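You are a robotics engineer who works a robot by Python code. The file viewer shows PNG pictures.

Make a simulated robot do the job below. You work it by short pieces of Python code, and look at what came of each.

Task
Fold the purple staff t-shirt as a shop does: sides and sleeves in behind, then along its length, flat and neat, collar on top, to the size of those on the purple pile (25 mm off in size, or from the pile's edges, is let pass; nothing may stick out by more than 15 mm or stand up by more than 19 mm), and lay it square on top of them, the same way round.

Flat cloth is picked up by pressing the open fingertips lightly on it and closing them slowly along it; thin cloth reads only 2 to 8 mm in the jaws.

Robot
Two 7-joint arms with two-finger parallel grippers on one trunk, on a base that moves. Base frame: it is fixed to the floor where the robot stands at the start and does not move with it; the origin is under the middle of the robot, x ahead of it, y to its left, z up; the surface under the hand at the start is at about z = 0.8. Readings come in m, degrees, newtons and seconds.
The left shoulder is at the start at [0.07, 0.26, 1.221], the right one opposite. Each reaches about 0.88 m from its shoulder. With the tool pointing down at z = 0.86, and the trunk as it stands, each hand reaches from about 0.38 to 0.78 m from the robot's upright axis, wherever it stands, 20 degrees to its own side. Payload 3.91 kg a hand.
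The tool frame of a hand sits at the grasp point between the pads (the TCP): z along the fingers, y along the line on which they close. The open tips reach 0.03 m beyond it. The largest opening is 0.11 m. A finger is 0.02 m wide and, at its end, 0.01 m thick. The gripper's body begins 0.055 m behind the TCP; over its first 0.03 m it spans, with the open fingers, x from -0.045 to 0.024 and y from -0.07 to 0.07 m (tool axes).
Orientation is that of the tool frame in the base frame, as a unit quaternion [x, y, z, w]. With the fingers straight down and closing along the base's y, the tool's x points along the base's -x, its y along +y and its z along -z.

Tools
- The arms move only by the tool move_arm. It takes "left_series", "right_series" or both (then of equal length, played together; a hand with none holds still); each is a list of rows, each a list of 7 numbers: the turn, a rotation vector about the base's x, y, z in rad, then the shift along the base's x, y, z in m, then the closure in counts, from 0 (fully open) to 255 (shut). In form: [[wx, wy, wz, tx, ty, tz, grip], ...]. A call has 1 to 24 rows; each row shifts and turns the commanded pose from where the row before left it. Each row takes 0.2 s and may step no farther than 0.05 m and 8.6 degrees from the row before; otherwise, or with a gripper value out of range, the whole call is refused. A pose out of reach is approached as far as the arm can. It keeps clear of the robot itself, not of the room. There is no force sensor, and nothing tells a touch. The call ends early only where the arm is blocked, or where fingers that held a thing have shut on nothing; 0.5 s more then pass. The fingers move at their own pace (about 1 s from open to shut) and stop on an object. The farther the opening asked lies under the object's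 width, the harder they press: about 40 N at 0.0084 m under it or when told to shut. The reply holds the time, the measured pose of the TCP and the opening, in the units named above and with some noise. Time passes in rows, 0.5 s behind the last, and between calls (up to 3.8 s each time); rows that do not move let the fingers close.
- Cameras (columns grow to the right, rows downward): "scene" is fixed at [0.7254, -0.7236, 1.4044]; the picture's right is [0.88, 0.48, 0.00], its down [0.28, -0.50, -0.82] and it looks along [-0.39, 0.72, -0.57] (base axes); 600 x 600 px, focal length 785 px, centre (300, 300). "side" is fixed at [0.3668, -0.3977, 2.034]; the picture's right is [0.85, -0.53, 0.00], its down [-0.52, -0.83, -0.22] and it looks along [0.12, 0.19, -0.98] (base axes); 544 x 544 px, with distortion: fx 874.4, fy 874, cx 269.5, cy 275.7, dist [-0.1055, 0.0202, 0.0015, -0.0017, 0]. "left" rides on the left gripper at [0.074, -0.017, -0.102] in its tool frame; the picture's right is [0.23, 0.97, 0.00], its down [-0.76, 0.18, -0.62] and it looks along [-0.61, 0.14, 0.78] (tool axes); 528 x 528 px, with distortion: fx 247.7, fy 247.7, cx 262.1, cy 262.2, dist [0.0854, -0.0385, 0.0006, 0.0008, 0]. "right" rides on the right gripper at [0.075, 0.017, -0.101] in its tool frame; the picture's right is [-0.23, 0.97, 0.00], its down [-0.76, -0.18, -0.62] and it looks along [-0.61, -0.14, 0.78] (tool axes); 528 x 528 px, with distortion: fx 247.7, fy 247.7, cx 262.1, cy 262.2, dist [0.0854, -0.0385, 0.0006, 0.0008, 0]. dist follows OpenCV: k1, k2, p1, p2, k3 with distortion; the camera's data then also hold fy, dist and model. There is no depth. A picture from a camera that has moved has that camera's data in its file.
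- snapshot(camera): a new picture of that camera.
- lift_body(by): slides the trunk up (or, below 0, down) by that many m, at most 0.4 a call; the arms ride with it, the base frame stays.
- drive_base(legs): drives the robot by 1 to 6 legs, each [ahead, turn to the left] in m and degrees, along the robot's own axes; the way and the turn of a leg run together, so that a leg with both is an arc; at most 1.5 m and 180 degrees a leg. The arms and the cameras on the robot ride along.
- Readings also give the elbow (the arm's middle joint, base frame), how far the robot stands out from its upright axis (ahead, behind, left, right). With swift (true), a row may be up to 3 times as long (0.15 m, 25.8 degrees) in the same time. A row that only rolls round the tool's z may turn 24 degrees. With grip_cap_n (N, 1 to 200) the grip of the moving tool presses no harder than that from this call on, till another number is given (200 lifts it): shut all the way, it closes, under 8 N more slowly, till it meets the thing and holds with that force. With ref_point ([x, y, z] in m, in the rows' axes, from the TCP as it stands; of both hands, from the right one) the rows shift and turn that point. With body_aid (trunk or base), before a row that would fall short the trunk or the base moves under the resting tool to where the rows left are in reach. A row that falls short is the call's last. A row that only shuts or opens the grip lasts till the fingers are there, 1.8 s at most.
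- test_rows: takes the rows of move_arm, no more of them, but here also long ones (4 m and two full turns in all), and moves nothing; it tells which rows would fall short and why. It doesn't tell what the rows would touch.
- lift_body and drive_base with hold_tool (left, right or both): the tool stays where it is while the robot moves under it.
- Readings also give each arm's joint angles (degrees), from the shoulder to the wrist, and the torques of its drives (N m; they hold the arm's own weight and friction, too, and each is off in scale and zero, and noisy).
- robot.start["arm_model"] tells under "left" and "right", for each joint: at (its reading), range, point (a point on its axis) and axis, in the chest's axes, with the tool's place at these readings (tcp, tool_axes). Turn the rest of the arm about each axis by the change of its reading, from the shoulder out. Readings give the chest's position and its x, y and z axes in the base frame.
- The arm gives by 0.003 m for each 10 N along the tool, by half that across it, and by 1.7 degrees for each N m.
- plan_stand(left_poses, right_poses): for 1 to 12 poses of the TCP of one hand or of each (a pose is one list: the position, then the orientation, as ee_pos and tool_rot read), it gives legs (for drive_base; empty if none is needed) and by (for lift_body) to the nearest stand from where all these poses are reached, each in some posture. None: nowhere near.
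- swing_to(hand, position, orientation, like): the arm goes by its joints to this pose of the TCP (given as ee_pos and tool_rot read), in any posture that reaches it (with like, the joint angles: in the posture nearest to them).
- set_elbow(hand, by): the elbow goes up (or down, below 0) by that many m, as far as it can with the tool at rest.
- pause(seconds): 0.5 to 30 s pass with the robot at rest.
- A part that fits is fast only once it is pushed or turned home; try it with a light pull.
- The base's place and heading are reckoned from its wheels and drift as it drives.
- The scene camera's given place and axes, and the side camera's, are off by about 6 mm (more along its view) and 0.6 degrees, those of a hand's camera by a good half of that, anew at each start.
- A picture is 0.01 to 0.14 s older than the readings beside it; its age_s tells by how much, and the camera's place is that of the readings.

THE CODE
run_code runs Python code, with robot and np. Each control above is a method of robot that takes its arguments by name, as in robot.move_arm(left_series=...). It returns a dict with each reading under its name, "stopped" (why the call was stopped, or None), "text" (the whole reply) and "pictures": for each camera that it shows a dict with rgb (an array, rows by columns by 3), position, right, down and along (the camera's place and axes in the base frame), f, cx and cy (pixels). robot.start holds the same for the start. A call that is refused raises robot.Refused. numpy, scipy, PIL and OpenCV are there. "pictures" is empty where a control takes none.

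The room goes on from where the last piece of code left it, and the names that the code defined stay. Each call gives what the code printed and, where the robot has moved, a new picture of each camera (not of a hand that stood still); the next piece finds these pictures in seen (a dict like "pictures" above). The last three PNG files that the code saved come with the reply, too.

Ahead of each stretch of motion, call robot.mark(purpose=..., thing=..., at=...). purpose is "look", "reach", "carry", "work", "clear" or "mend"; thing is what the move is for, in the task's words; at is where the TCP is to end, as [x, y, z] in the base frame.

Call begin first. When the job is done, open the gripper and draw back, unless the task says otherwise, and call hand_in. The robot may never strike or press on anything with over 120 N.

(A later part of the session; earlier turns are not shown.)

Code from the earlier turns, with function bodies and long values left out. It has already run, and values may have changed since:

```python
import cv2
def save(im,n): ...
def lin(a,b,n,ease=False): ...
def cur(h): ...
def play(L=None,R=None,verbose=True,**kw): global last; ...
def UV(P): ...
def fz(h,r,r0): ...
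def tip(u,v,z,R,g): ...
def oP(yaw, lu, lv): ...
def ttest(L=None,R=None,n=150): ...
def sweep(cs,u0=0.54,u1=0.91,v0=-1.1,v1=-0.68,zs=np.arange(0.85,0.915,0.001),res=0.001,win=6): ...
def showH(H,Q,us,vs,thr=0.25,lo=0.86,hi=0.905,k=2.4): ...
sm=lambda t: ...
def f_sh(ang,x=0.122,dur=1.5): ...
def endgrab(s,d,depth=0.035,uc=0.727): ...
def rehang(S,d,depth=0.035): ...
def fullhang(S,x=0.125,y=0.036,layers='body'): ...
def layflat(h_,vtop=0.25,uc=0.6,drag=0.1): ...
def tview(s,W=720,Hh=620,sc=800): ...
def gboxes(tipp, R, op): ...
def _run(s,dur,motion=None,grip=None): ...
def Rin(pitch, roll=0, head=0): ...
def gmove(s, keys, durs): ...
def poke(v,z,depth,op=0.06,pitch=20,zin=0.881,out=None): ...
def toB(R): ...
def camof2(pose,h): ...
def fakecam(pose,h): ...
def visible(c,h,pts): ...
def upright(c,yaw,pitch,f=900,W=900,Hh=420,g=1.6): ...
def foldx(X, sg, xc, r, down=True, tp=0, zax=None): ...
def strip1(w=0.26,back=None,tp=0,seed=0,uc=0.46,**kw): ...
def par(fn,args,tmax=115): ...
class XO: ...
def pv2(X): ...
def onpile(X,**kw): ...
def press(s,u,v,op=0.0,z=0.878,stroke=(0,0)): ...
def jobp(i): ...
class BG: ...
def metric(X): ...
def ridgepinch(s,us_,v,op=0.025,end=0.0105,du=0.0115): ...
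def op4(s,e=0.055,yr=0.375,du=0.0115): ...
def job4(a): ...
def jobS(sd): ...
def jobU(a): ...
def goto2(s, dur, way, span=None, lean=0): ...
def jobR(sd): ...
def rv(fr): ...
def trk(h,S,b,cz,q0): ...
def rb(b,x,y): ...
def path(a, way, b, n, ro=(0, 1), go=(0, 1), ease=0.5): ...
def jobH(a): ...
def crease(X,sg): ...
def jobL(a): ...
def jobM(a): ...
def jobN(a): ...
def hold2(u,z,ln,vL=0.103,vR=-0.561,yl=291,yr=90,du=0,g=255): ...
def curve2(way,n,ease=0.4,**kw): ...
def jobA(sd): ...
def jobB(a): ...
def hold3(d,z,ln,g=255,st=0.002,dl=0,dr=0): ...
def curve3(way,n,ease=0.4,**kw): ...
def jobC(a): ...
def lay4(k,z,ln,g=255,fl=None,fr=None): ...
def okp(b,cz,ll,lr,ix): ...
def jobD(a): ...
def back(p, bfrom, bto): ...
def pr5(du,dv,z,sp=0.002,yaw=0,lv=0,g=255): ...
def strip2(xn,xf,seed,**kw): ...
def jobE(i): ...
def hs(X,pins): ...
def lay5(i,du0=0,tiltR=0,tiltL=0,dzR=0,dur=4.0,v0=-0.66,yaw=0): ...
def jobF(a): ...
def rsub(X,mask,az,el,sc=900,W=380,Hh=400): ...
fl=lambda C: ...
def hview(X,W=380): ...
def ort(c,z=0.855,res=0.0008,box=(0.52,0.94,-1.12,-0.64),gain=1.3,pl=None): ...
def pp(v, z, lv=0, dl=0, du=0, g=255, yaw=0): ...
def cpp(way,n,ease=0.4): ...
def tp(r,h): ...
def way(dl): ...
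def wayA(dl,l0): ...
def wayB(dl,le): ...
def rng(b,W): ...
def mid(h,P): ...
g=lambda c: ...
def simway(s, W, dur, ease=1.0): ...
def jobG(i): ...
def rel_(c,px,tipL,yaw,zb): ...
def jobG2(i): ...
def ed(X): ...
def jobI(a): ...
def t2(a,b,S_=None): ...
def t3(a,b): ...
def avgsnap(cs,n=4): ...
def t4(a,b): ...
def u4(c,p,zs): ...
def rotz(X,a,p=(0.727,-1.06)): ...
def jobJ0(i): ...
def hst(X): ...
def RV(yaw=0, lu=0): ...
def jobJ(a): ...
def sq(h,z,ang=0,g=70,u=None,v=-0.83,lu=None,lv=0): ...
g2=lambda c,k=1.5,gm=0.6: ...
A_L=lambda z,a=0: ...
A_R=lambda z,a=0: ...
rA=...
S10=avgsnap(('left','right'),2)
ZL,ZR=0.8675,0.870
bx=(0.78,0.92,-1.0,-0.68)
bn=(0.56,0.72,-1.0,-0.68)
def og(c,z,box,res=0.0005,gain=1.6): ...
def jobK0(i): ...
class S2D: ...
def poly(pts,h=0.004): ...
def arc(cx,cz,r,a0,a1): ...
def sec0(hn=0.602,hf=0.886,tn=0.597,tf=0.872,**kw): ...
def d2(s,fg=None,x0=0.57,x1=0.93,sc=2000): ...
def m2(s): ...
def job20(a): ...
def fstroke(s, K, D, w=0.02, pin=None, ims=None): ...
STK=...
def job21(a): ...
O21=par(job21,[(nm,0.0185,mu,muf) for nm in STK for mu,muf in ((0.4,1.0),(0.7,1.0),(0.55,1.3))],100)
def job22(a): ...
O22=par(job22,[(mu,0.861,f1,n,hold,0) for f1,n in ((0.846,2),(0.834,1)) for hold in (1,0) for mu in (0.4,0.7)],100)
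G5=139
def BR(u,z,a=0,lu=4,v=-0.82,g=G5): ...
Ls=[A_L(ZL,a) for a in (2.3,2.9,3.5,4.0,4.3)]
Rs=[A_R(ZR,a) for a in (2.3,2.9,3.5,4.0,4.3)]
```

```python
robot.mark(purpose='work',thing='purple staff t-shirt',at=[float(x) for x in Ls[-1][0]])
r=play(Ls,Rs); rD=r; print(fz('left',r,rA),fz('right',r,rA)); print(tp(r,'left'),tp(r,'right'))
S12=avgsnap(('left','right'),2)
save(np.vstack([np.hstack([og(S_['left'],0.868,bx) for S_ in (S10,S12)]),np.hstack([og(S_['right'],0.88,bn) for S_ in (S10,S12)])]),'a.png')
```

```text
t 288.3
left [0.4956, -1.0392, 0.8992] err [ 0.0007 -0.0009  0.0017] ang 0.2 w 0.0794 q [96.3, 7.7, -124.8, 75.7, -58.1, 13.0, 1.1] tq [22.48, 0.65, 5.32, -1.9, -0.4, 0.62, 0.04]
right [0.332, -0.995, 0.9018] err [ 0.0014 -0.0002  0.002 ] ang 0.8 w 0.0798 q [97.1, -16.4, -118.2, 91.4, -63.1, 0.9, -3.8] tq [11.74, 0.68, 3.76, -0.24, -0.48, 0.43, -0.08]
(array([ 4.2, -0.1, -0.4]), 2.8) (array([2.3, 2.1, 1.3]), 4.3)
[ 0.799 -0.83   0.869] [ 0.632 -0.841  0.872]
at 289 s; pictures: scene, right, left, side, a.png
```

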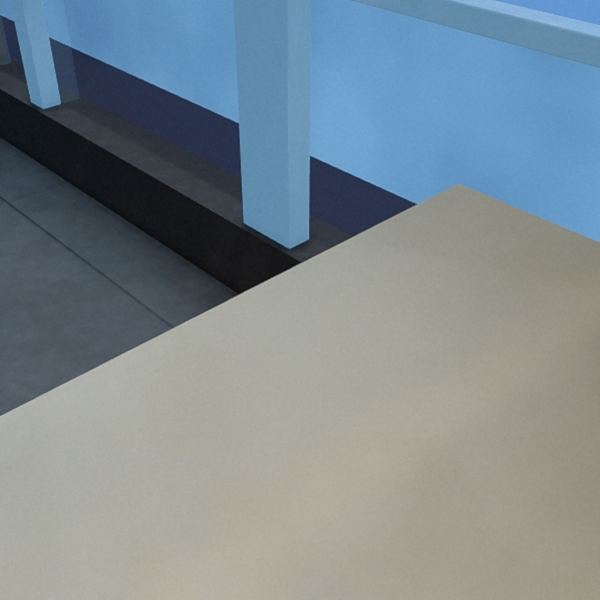

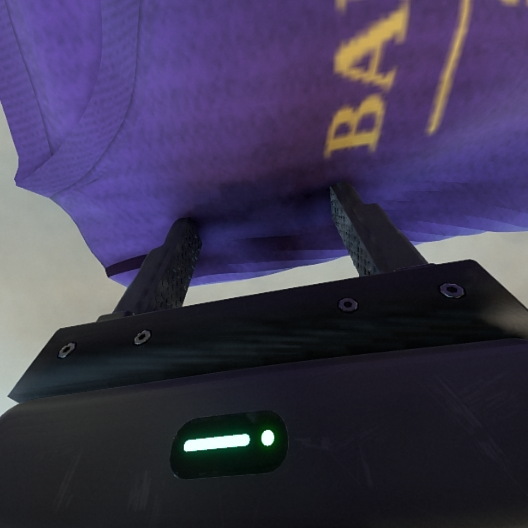

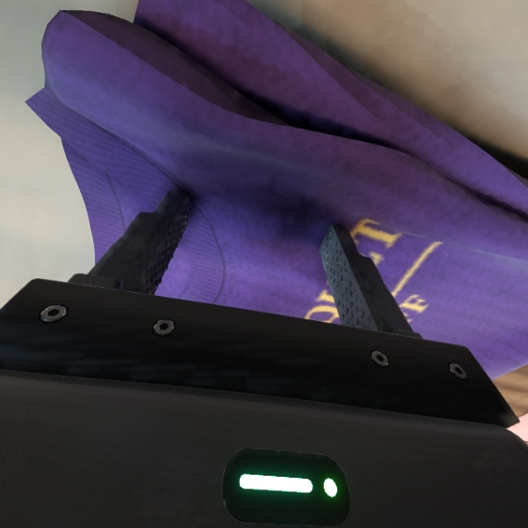

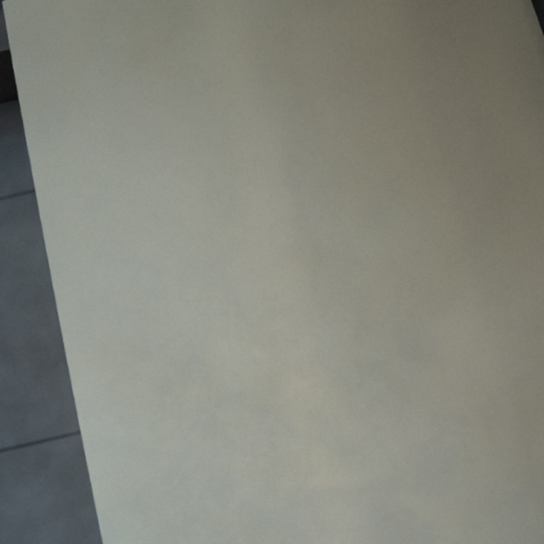

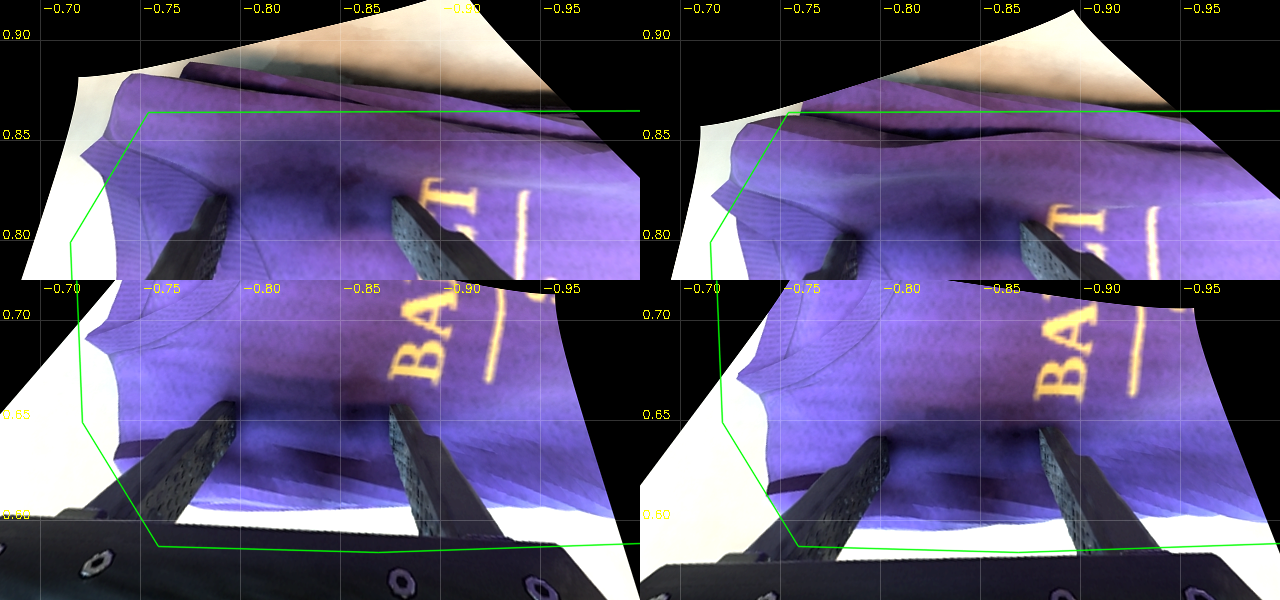

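```python
up_=A_L(0.893,4.3); tgt=BR(0.868,0.905,0,1)
L2=lin(cur('left'),up_,2)+path(up_,[[0.825,-0.824,0.915]],tgt,6,ease=0.5)
t=ttest(L2,None,300); print(t)
if t=='ok':
    robot.mark(purpose='reach',thing='purple staff t-shirt',at=[float(x) for x in BR(0.868,0.866,0,1)[0]])
    r=play(L2); rE=r
    S13=avgsnap(('left','right'),3); print(UV(S13['left']['position']))
    save(cv2.resize(g2(S13['left'],1.4)[60:330,0:528],None,fx=2.8,fy=2.8,interpolation=cv2.INTER_CUBIC),'a.png')
    save(np.vstack([og(S13['left'],z,(0.80,0.92,-1.05,-0.68)) for z in (0.86,0.875)]),'b.png')
```

```text
ok
t 290.6
left [0.5644, -1.0518, 0.935] err [0.0001 0.0001 0.    ] ang 0.4 w 0.0504 q [98.2, 4.5, -129.7, 58.0, -58.8, 25.8, -14.9] tq [26.33, 1.21, 5.03, -4.76, 0.0, -0.17, 0.07]
right [0.3313, -0.9943, 0.9019] err [0.0007 0.0005 0.0021] ang 0.7 w 0.0798 q [97.1, -16.6, -118.2, 91.5, -63.4, 0.8, -3.3] tq [11.89, 0.51, 3.84, 1.3, -0.33, 0.44, -0.02]
[ 0.93525292 -0.80474798  1.03493447]
at 291 s; pictures: scene, left, side, a.png, b.png
```

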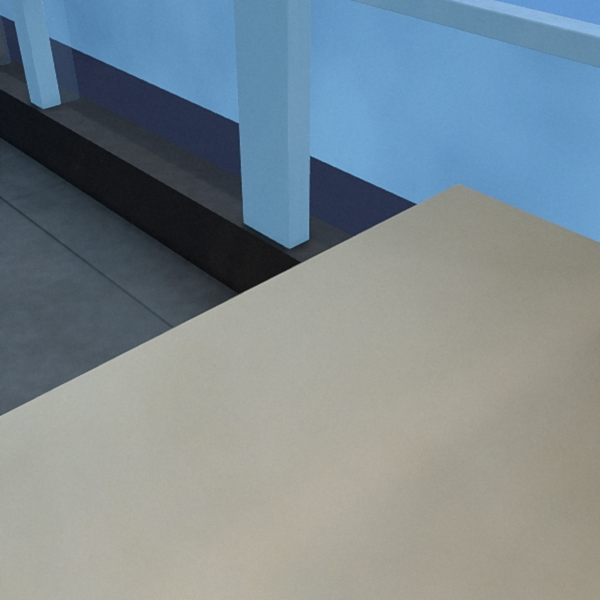

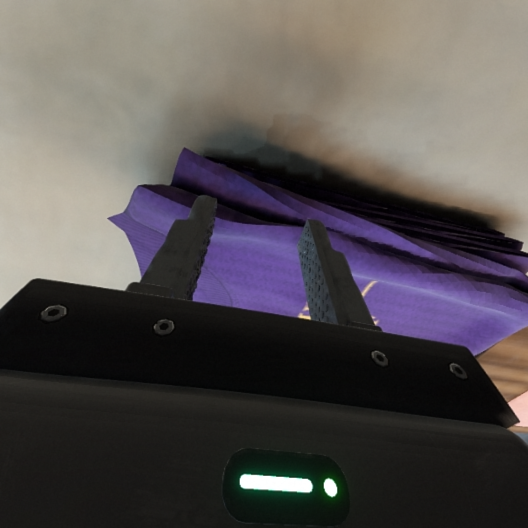

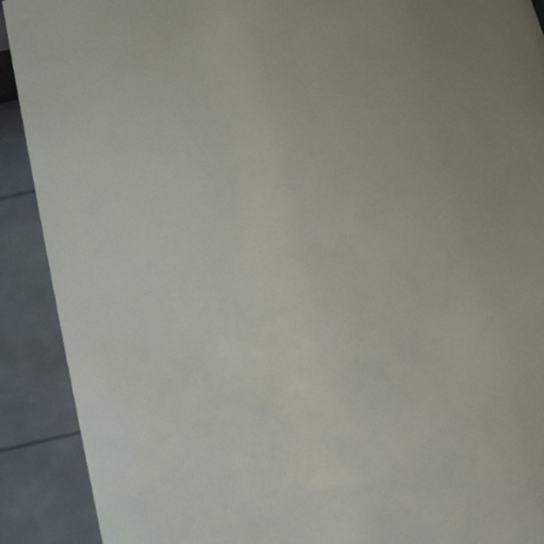

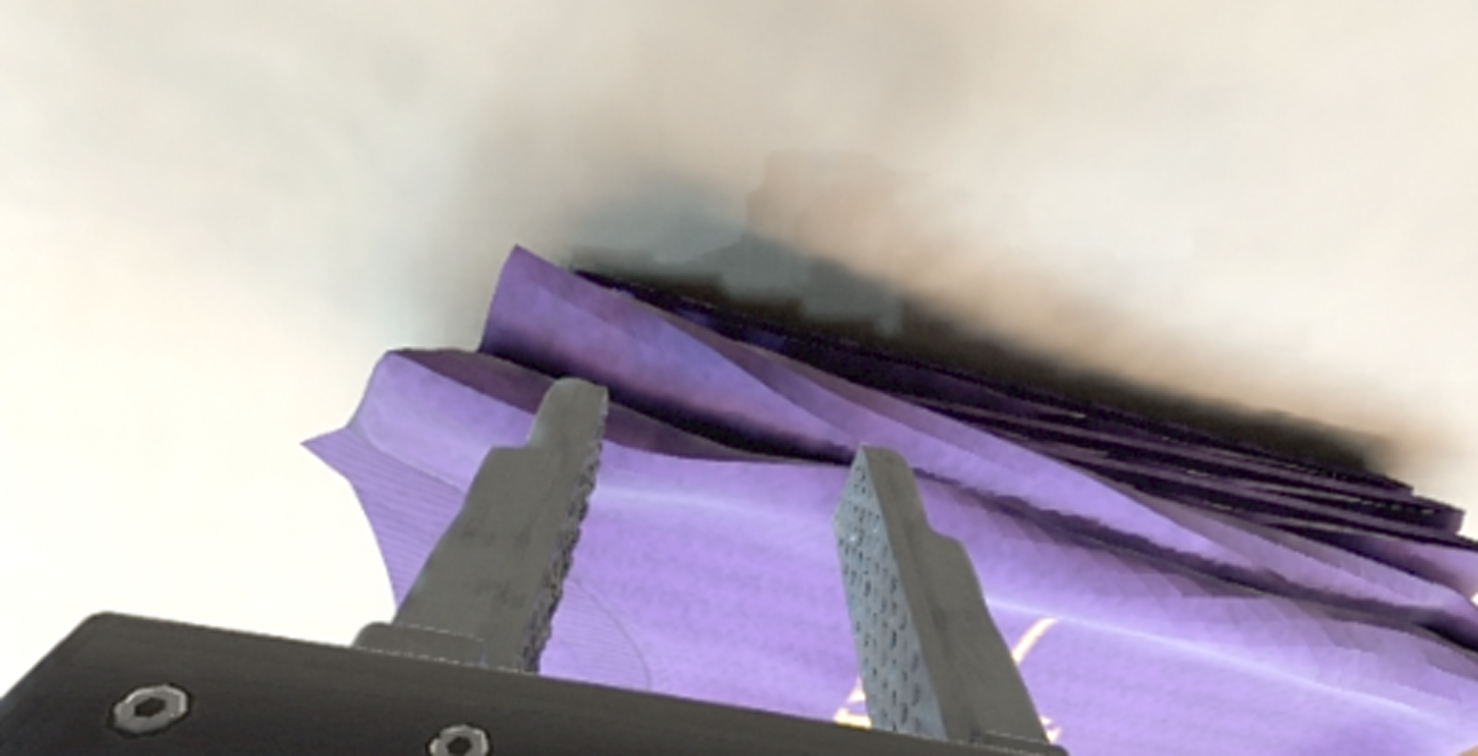

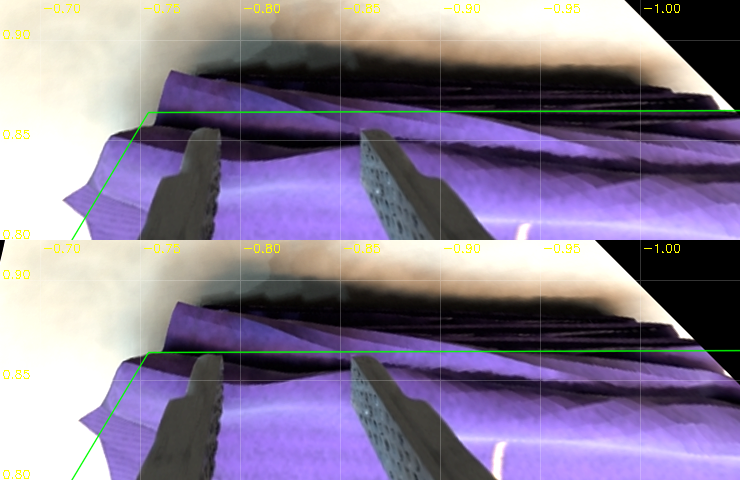

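```python
UB=0.867
L=path(cur('left'),[],BR(UB,0.8645,0,1),6,ease=0.8)
robot.mark(purpose='reach',thing='purple staff t-shirt',at=[float(x) for x in L[-1][0]])
r=play(L); rF=r; print(fz('left',r,rE),tp(r,'left'))
S14=avgsnap(('left',),2)
save(cv2.resize(g2(S14['left'],1.4)[60:330,0:528],None,fx=2.8,fy=2.8,interpolation=cv2.INTER_CUBIC),'a.png')
```

```text
t 292.1
left [0.5639, -1.0517, 0.897] err [ 0.0006 -0.0001  0.0025] ang 0.4 w 0.0504 q [92.4, 4.3, -125.9, 53.1, -60.6, 21.6, -19.0] tq [23.37, -0.07, 3.75, -3.74, -0.01, -0.06, -0.01]
right [0.3314, -0.9944, 0.9021] err [0.0008 0.0004 0.0023] ang 0.6 w 0.0798 q [97.2, -16.6, -118.2, 91.4, -63.4, 0.9, -3.4] tq [11.27, 0.17, 4.01, 0.12, -0.26, 0.24, -0.07]
(array([0.5, 0.4, 5.5]), 5.7) [ 0.868 -0.82   0.867]
at 292 s; pictures: scene, left, side, a.png
```

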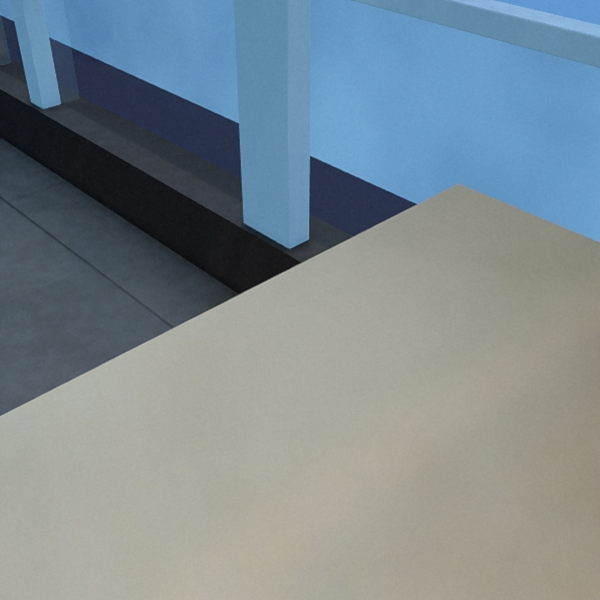

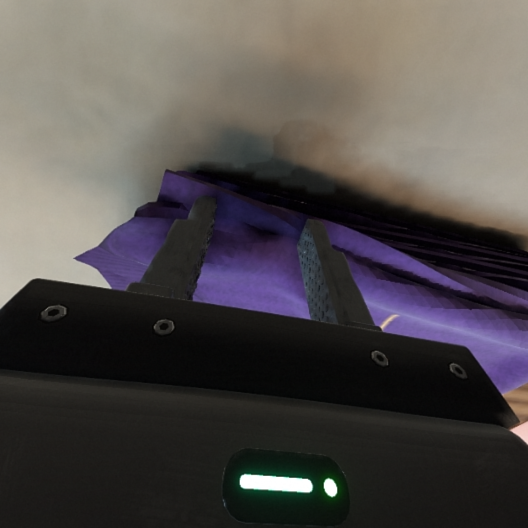

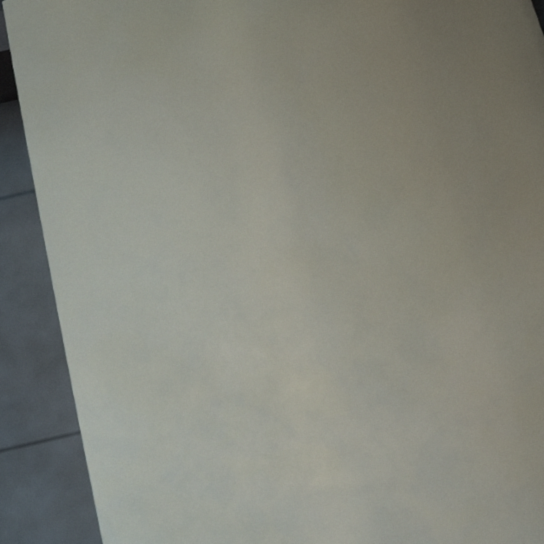

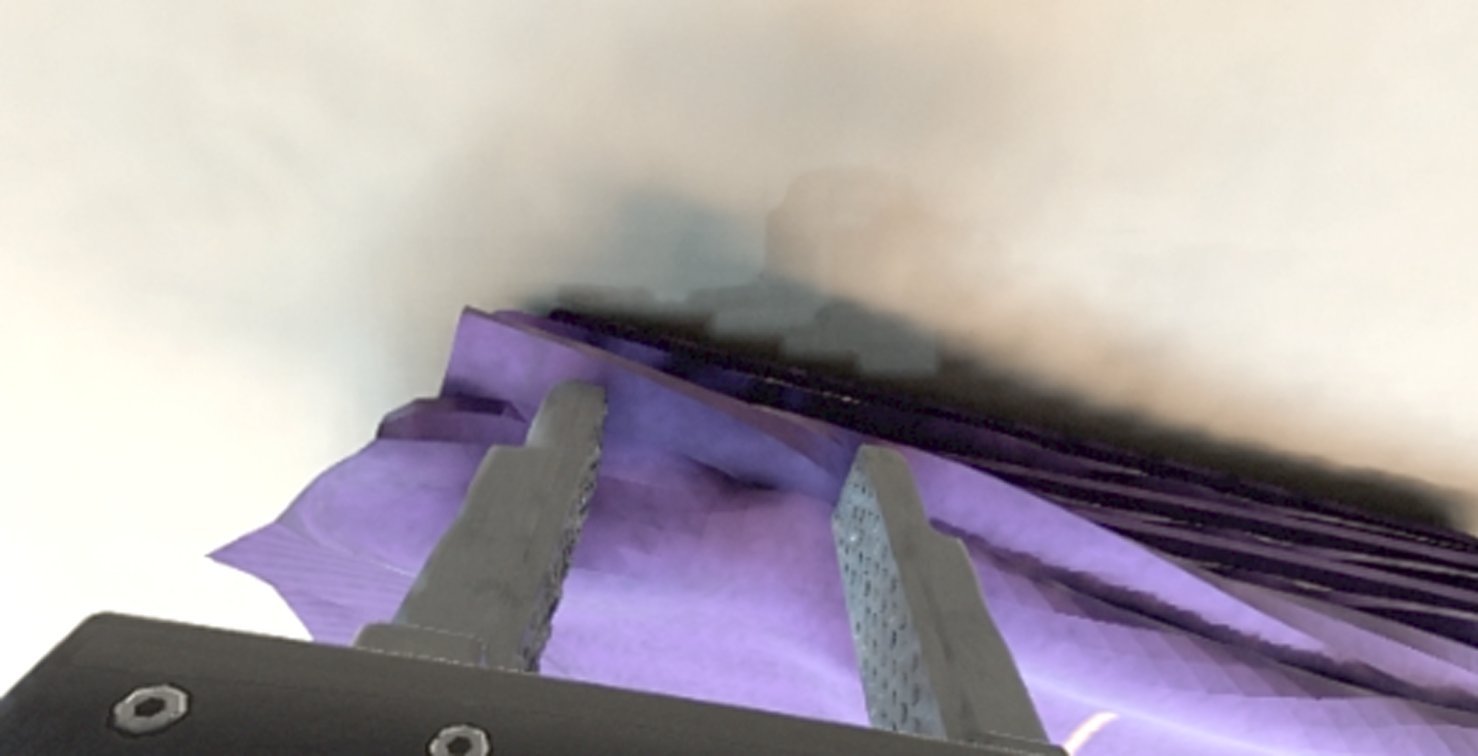

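```python
ZB=0.8645
L=[BR(UB,ZB,a,1) for a in (0.4,1.0,1.8,2.5,3.0)]; R=[A_R(ZR,4.3+a*0.4) for a in (0.4,1.0,1.8,2.5,3.0)]
robot.mark(purpose='work',thing='purple staff t-shirt',at=[float(x) for x in BR(UB,ZB,6,1)[0]])
r=play(L,R); rG=r; print(fz('left',r,rE),tp(r,'left'),tp(r,'right'))
S15=avgsnap(('left','right'),2)
save(cv2.resize(g2(S15['left'],1.4)[60:330,0:528],None,fx=2.8,fy=2.8,interpolation=cv2.INTER_CUBIC),'a.png')
save(np.vstack([og(S_['left'],0.866,(0.80,0.92,-1.05,-0.68)) for S_ in (S13,S14,S15)]),'b.png')
```

```text
t 293.6
left [0.5534, -1.0473, 0.8965] err [ 0.0018 -0.0002  0.002 ] ang 0.6 w 0.0503 q [92.6, 6.0, -123.5, 57.8, -61.5, 18.0, -14.2] tq [22.52, -0.16, 4.36, -1.62, -0.29, 0.72, 0.09]
right [0.3273, -0.995, 0.902] err [0.0016 0.0003 0.0022] ang 0.7 w 0.0798 q [97.3, -16.2, -118.2, 92.8, -63.3, 0.2, -3.7] tq [12.13, 1.18, 3.74, 0.95, -0.39, 0.44, -0.06]
(array([4.7, 1.6, 4.6]), 7.8) [ 0.856 -0.819  0.867] [ 0.628 -0.843  0.872]
at 294 s; pictures: scene, right, left, side, a.png, b.png
```

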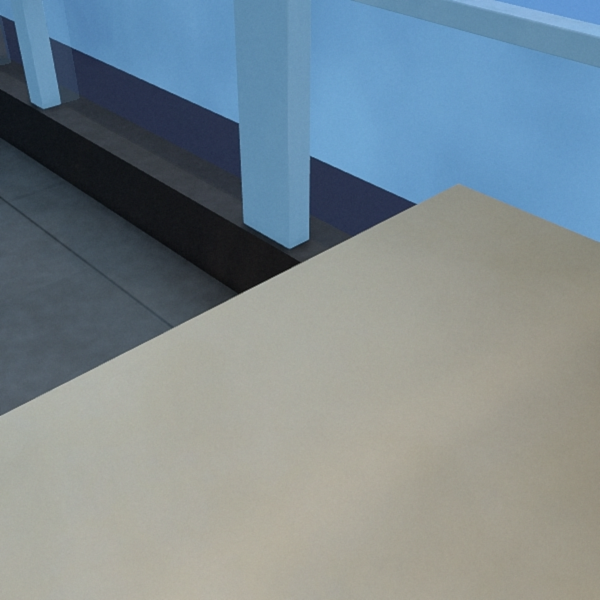

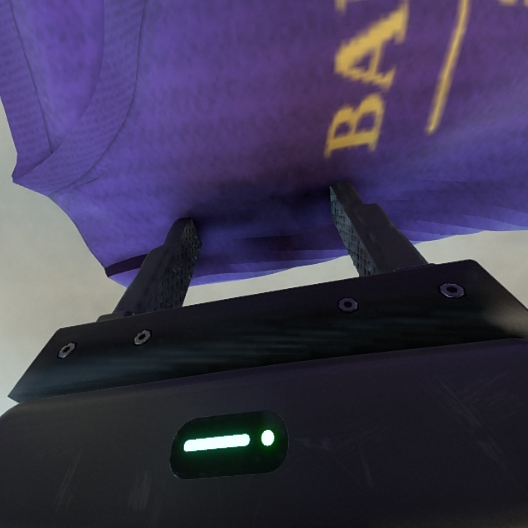

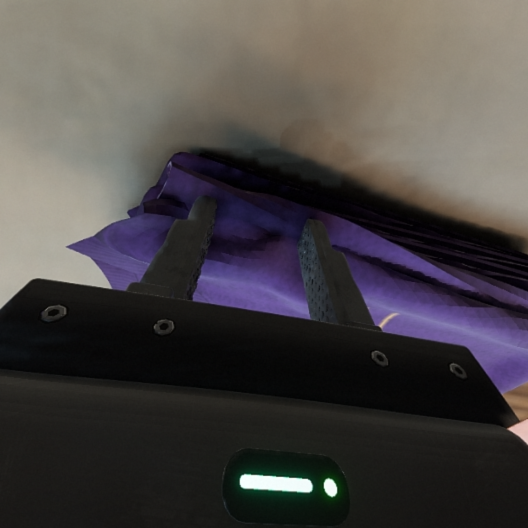

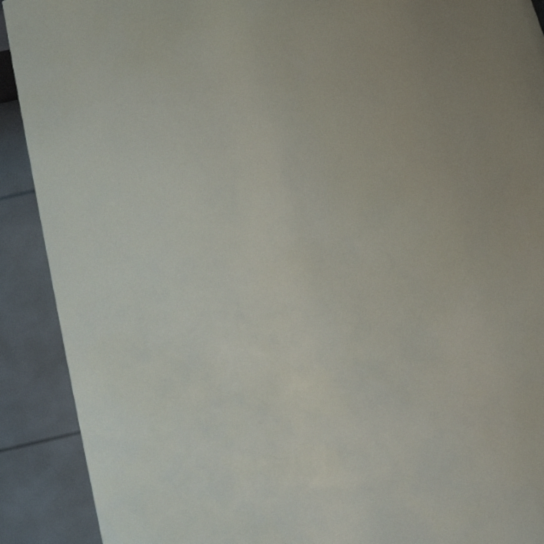

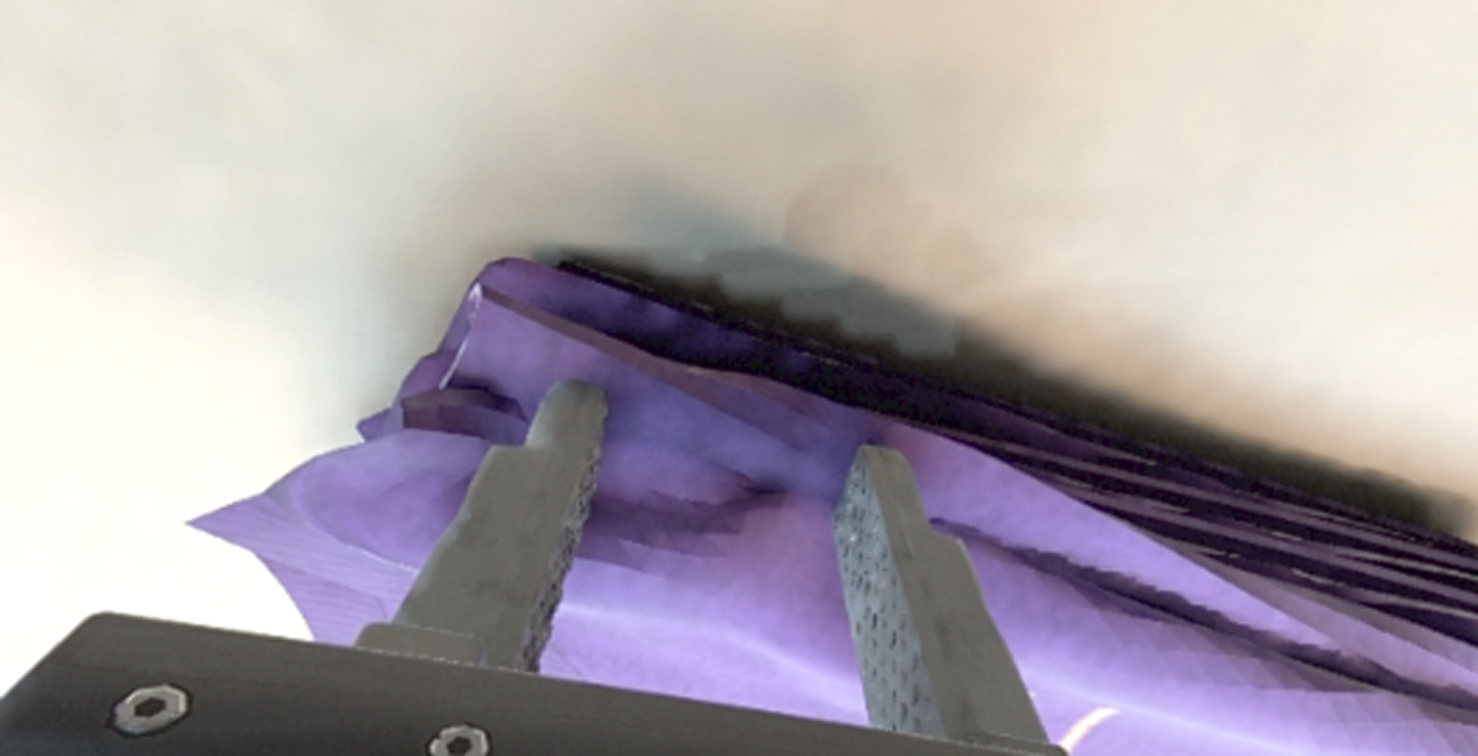

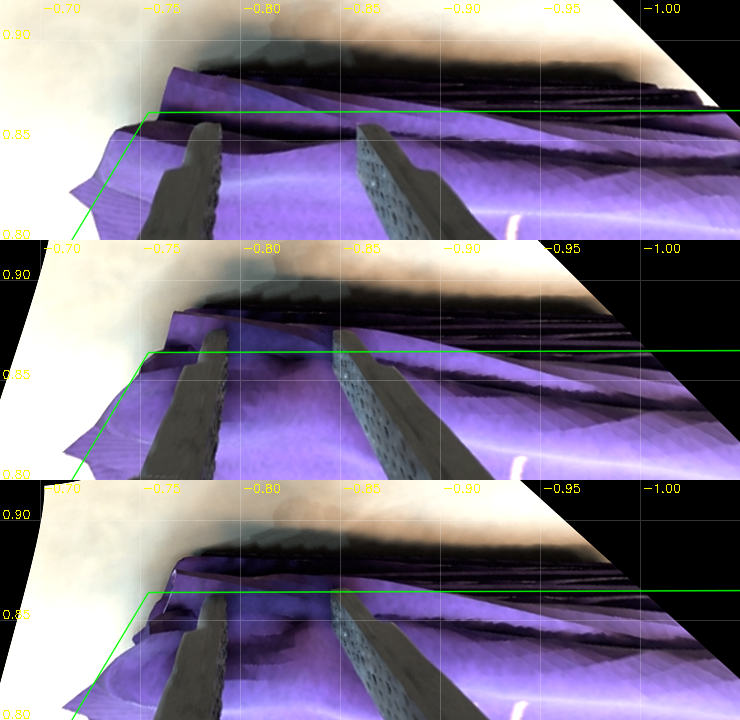

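```python
L=[BR(UB,ZB,a,1) for a in (3.4,4.1,4.8,5.2)]; R=[A_R(ZR,4.3+a*0.4) for a in (3.4,4.1,4.8,5.2)]
e_=BR(UB+0.004,0.872,5.2,1); f_=BR(UB+0.008,0.912,4.5,1)
L+= [L[-1]]+[BR(UB+0.001,0.868,5.2,1)]+path(BR(UB+0.001,0.868,5.2,1),[],f_,5,ease=0.6); R+=[R[-1]]*7
r=play(L,R); rH=r; print(tp(r,'left'),tp(r,'right'))
S16=avgsnap(('left','right'),3); print(UV(S16['left']['position']))
save(cv2.resize(g2(S16['left'],1.4)[60:330,0:528],None,fx=2.8,fy=2.8,interpolation=cv2.INTER_CUBIC),'a.png')
save(np.vstack([og(S_['left'],0.868,(0.76,0.92,-1.05,-0.68)) for S_ in (S13,S16)]),'b.png')
```

```text
t 296.5
left [0.5534, -1.0465, 0.9418] err [ 0.      0.0005 -0.0002] ang 0.4 w 0.0504 q [97.0, 7.2, -121.2, 60.7, -65.7, 19.6, -12.7] tq [26.07, 0.52, 4.87, -4.21, -0.1, 0.06, 0.06]
right [0.3232, -0.9956, 0.902] err [0.0012 0.0002 0.0022] ang 0.8 w 0.0798 q [97.4, -15.8, -118.1, 93.9, -63.1, -0.1, -4.2] tq [11.43, 0.83, 3.51, 1.15, -0.37, 0.4, -0.04]
[ 0.856 -0.818  0.912] [ 0.624 -0.844  0.872]
[ 0.92218253 -0.79815792  1.04163584]
at 296 s; pictures: scene, right, left, side, a.png, b.png
```

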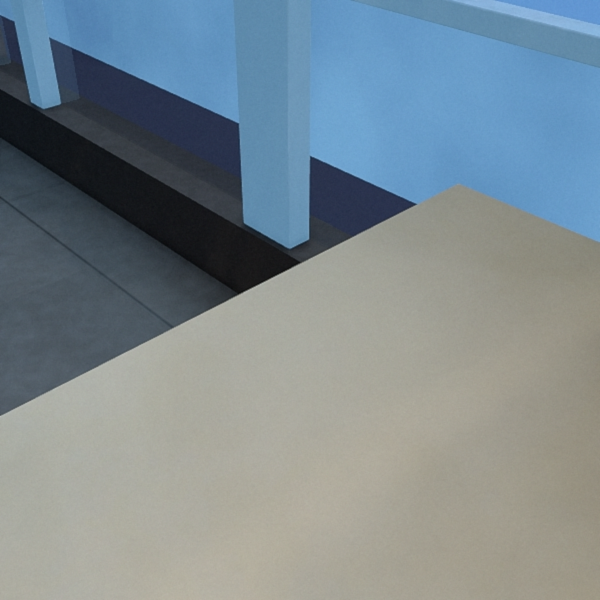

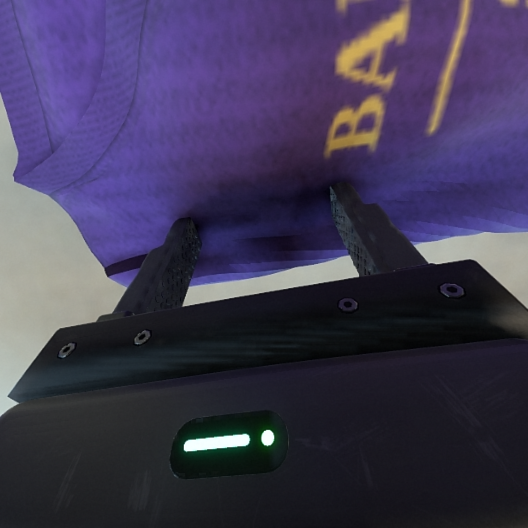

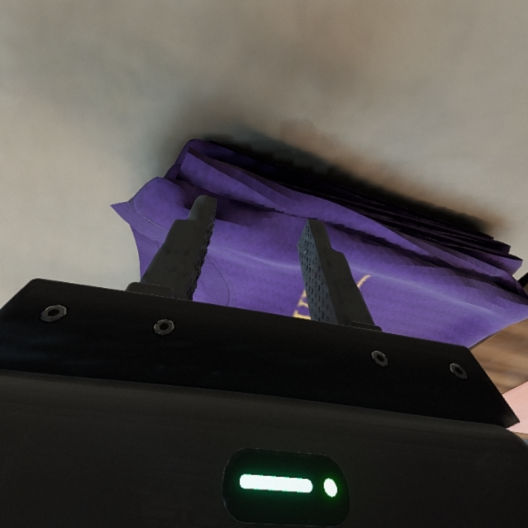

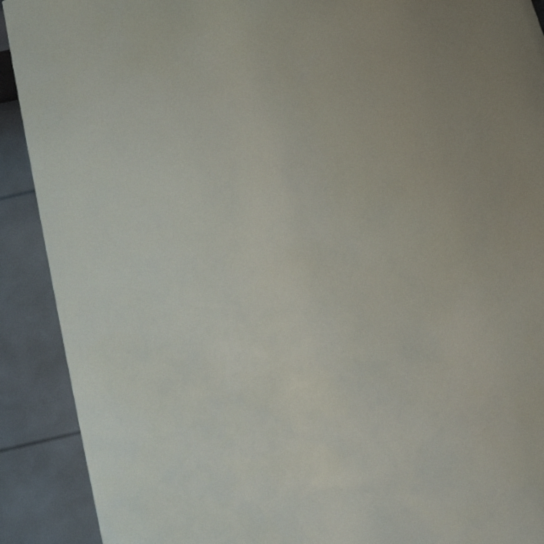

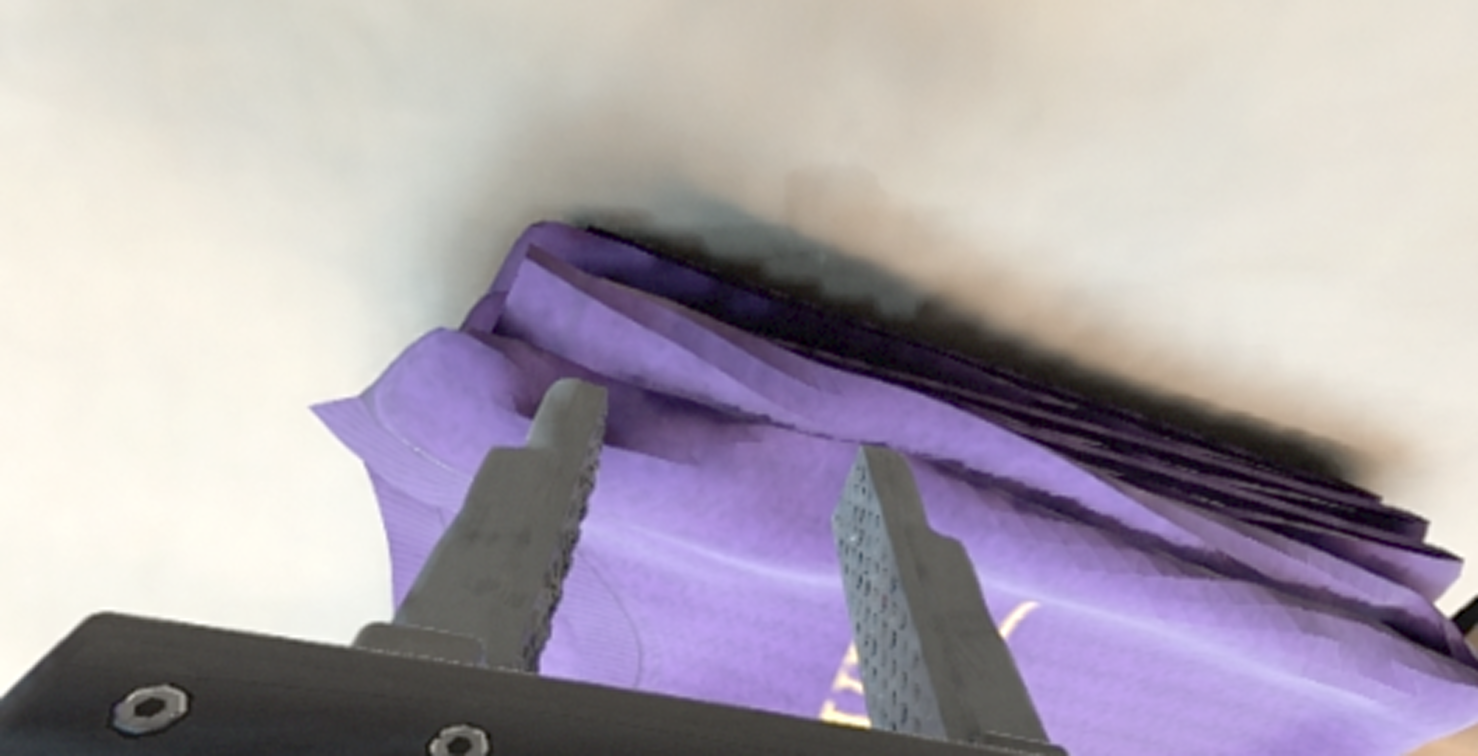

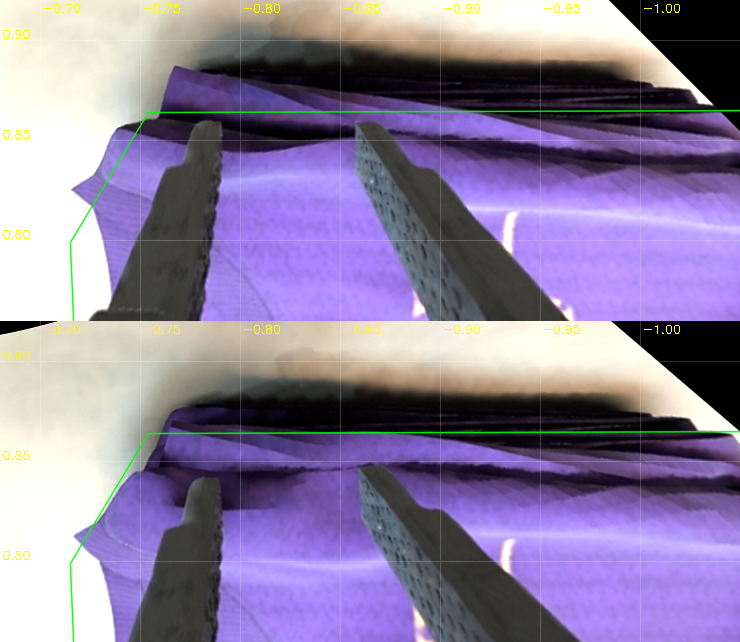

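```python
def camT(h,P_):
    R_=P_[1]; off=dict(left=[0.074,-0.017,-0.102],right=[0.075,0.017,-0.101])[h]; return UV(P_[0]+R_.apply(off)).round(3)
a0=A_R(0.90,6.4)
for u,v,z,lu in ((0.56,-0.89,0.96,40),(0.57,-0.89,0.97,35),(0.58,-0.90,0.99,35),(0.55,-0.90,0.95,45),(0.58,-0.89,0.95,50)):
    P_=tip(u,v,z,oP(180,lu,0),70); R=lin(cur('right'),a0,2)+path(a0,[[0.61,-0.853,0.93]],P_,10)
    print(u,v,z,lu,camT('right',P_),ttest(None,R,200))
```

```text
0.56 -0.89 0.96 40 [ 0.533 -0.907  1.109] right hand would fall short: row 12 (row 12: joint 2, 5 at its end (1 is at the shoulder); short by 0.009 m and 3.0 degrees; another posture of the arm reaches the last pose; with body_aid the robot l
0.57 -0.89 0.97 35 [ 0.556 -0.907  1.12 ] ok
0.58 -0.9 0.99 35 [ 0.566 -0.917  1.14 ] ok
0.55 -0.9 0.95 45 [ 0.51  -0.917  1.096] right hand would fall short: row 10, 11, 12 (row 10: joint 2, 5 at its end (1 is at the shoulder); short by 0.004 m and 1.0 degrees; another posture of the arm reaches the last pose; with body_aid the
0.58 -0.89 0.95 50 [ 0.528 -0.907  1.092] right hand would fall short: row 10, 11, 12 (row 10: joint 2, 5 at its end (1 is at the shoulder); short by 0.006 m and 3.0 degrees; another posture of the arm reaches the last pose; with body_aid the
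at 296 s; pictures: scene, side
```

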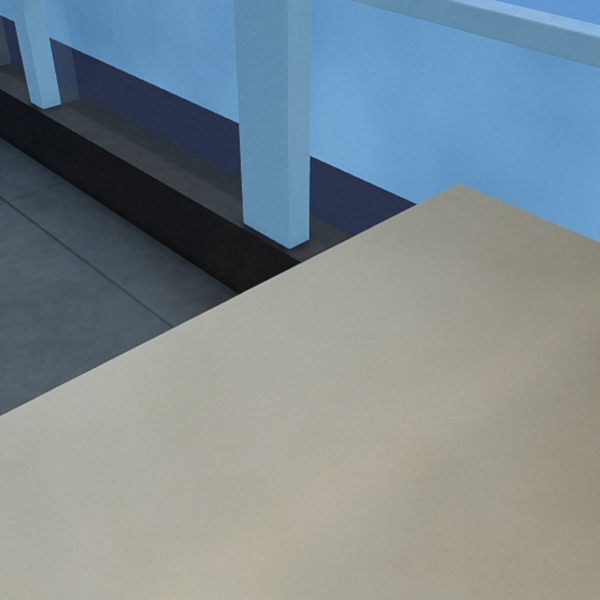

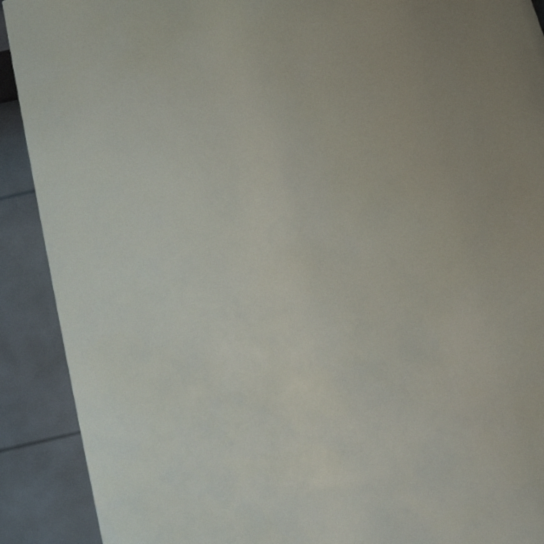

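```python
P1=tip(0.615,-0.875,0.965,oP(181,14,-1),70); P2=tip(0.565,-0.895,0.98,oP(180,35,0),70)
Ra=lin(cur('right'),A_R(0.878,6.4),1)+path(A_R(0.878,6.4),[[0.622,-0.846,0.91]],P1,6,ro=(0.3,1),ease=0.3); Rb=path(P1,[],P2,6,ease=0.4)
t=ttest(None,Ra+Rb,200); print(t)
if t=='ok':
    robot.mark(purpose='clear',thing='purple staff t-shirt',at=[float(x) for x in P2[0]])
    r=play(None,Ra); S17=avgsnap(('left','right'),3)
    r=play(None,Rb); S18=avgsnap(('left','right'),3)
    print(UV(S17['right']['position']),UV(S18['right']['position']))
    save(np.hstack([cv2.resize(g2(S_['right'],1.3,0.75)[0:320],None,fx=1.45,fy=1.45,interpolation=cv2.INTER_CUBIC) for S_ in (S17,S18)]),'a.png')
    box=(0.52,0.92,-1.12,-0.66)
    save(np.hstack([ort(S_['right'],z=0.872,box=box,res=0.0006) for S_ in (S17,S18)]),'b.png')
    H,Q,us,vs,vol=sweep([S17['right'],S18['right'],S18['left']],zs=np.arange(0.85,0.92,0.001),win=5)
    save(showH(H,Q,us,vs,0.2,0.86,0.905,2.4),'c.png')
```

```text
ok
t 298.5
left [0.5536, -1.047, 0.9425] err [ 0.0002 -0.      0.0005] ang 0.4 w 0.0504 q [97.4, 7.2, -121.1, 60.8, -65.9, 19.8, -12.7] tq [25.52, 0.78, 5.01, -3.94, -0.04, -0.09, 0.08]
right [0.3002, -1.0219, 0.9941] err [-0.0004 -0.0003 -0.    ] ang 0.2 w 0.0798 q [108.8, -7.1, -110.3, 113.5, -65.9, -5.1, 11.3] tq [13.08, 2.99, 5.16, -2.37, -0.07, -0.23, 0.01]
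t 300.2
left [0.5537, -1.0473, 0.9423] err [ 0.0003 -0.0003  0.0003] ang 0.4 w 0.0504 q [97.3, 7.2, -121.2, 60.7, -65.9, 19.8, -12.7] tq [25.1, 1.26, 5.06, -3.66, -0.02, -0.06, 0.06]
right [0.2375, -1.0225, 1.0045] err [ 0.0002 -0.0003 -0.0001] ang 0.1 w 0.0798 q [117.8, -21.1, -118.7, 139.4, -72.4, -32.4, 53.1] tq [10.05, 4.35, 2.95, 0.7, -0.66, -0.35, 0.04]
[ 0.65016644 -0.8882592   1.10980632] [ 0.54654583 -0.91135777  1.12759396]
at 300 s; pictures: scene, right, side, a.png, b.png, c.png
```

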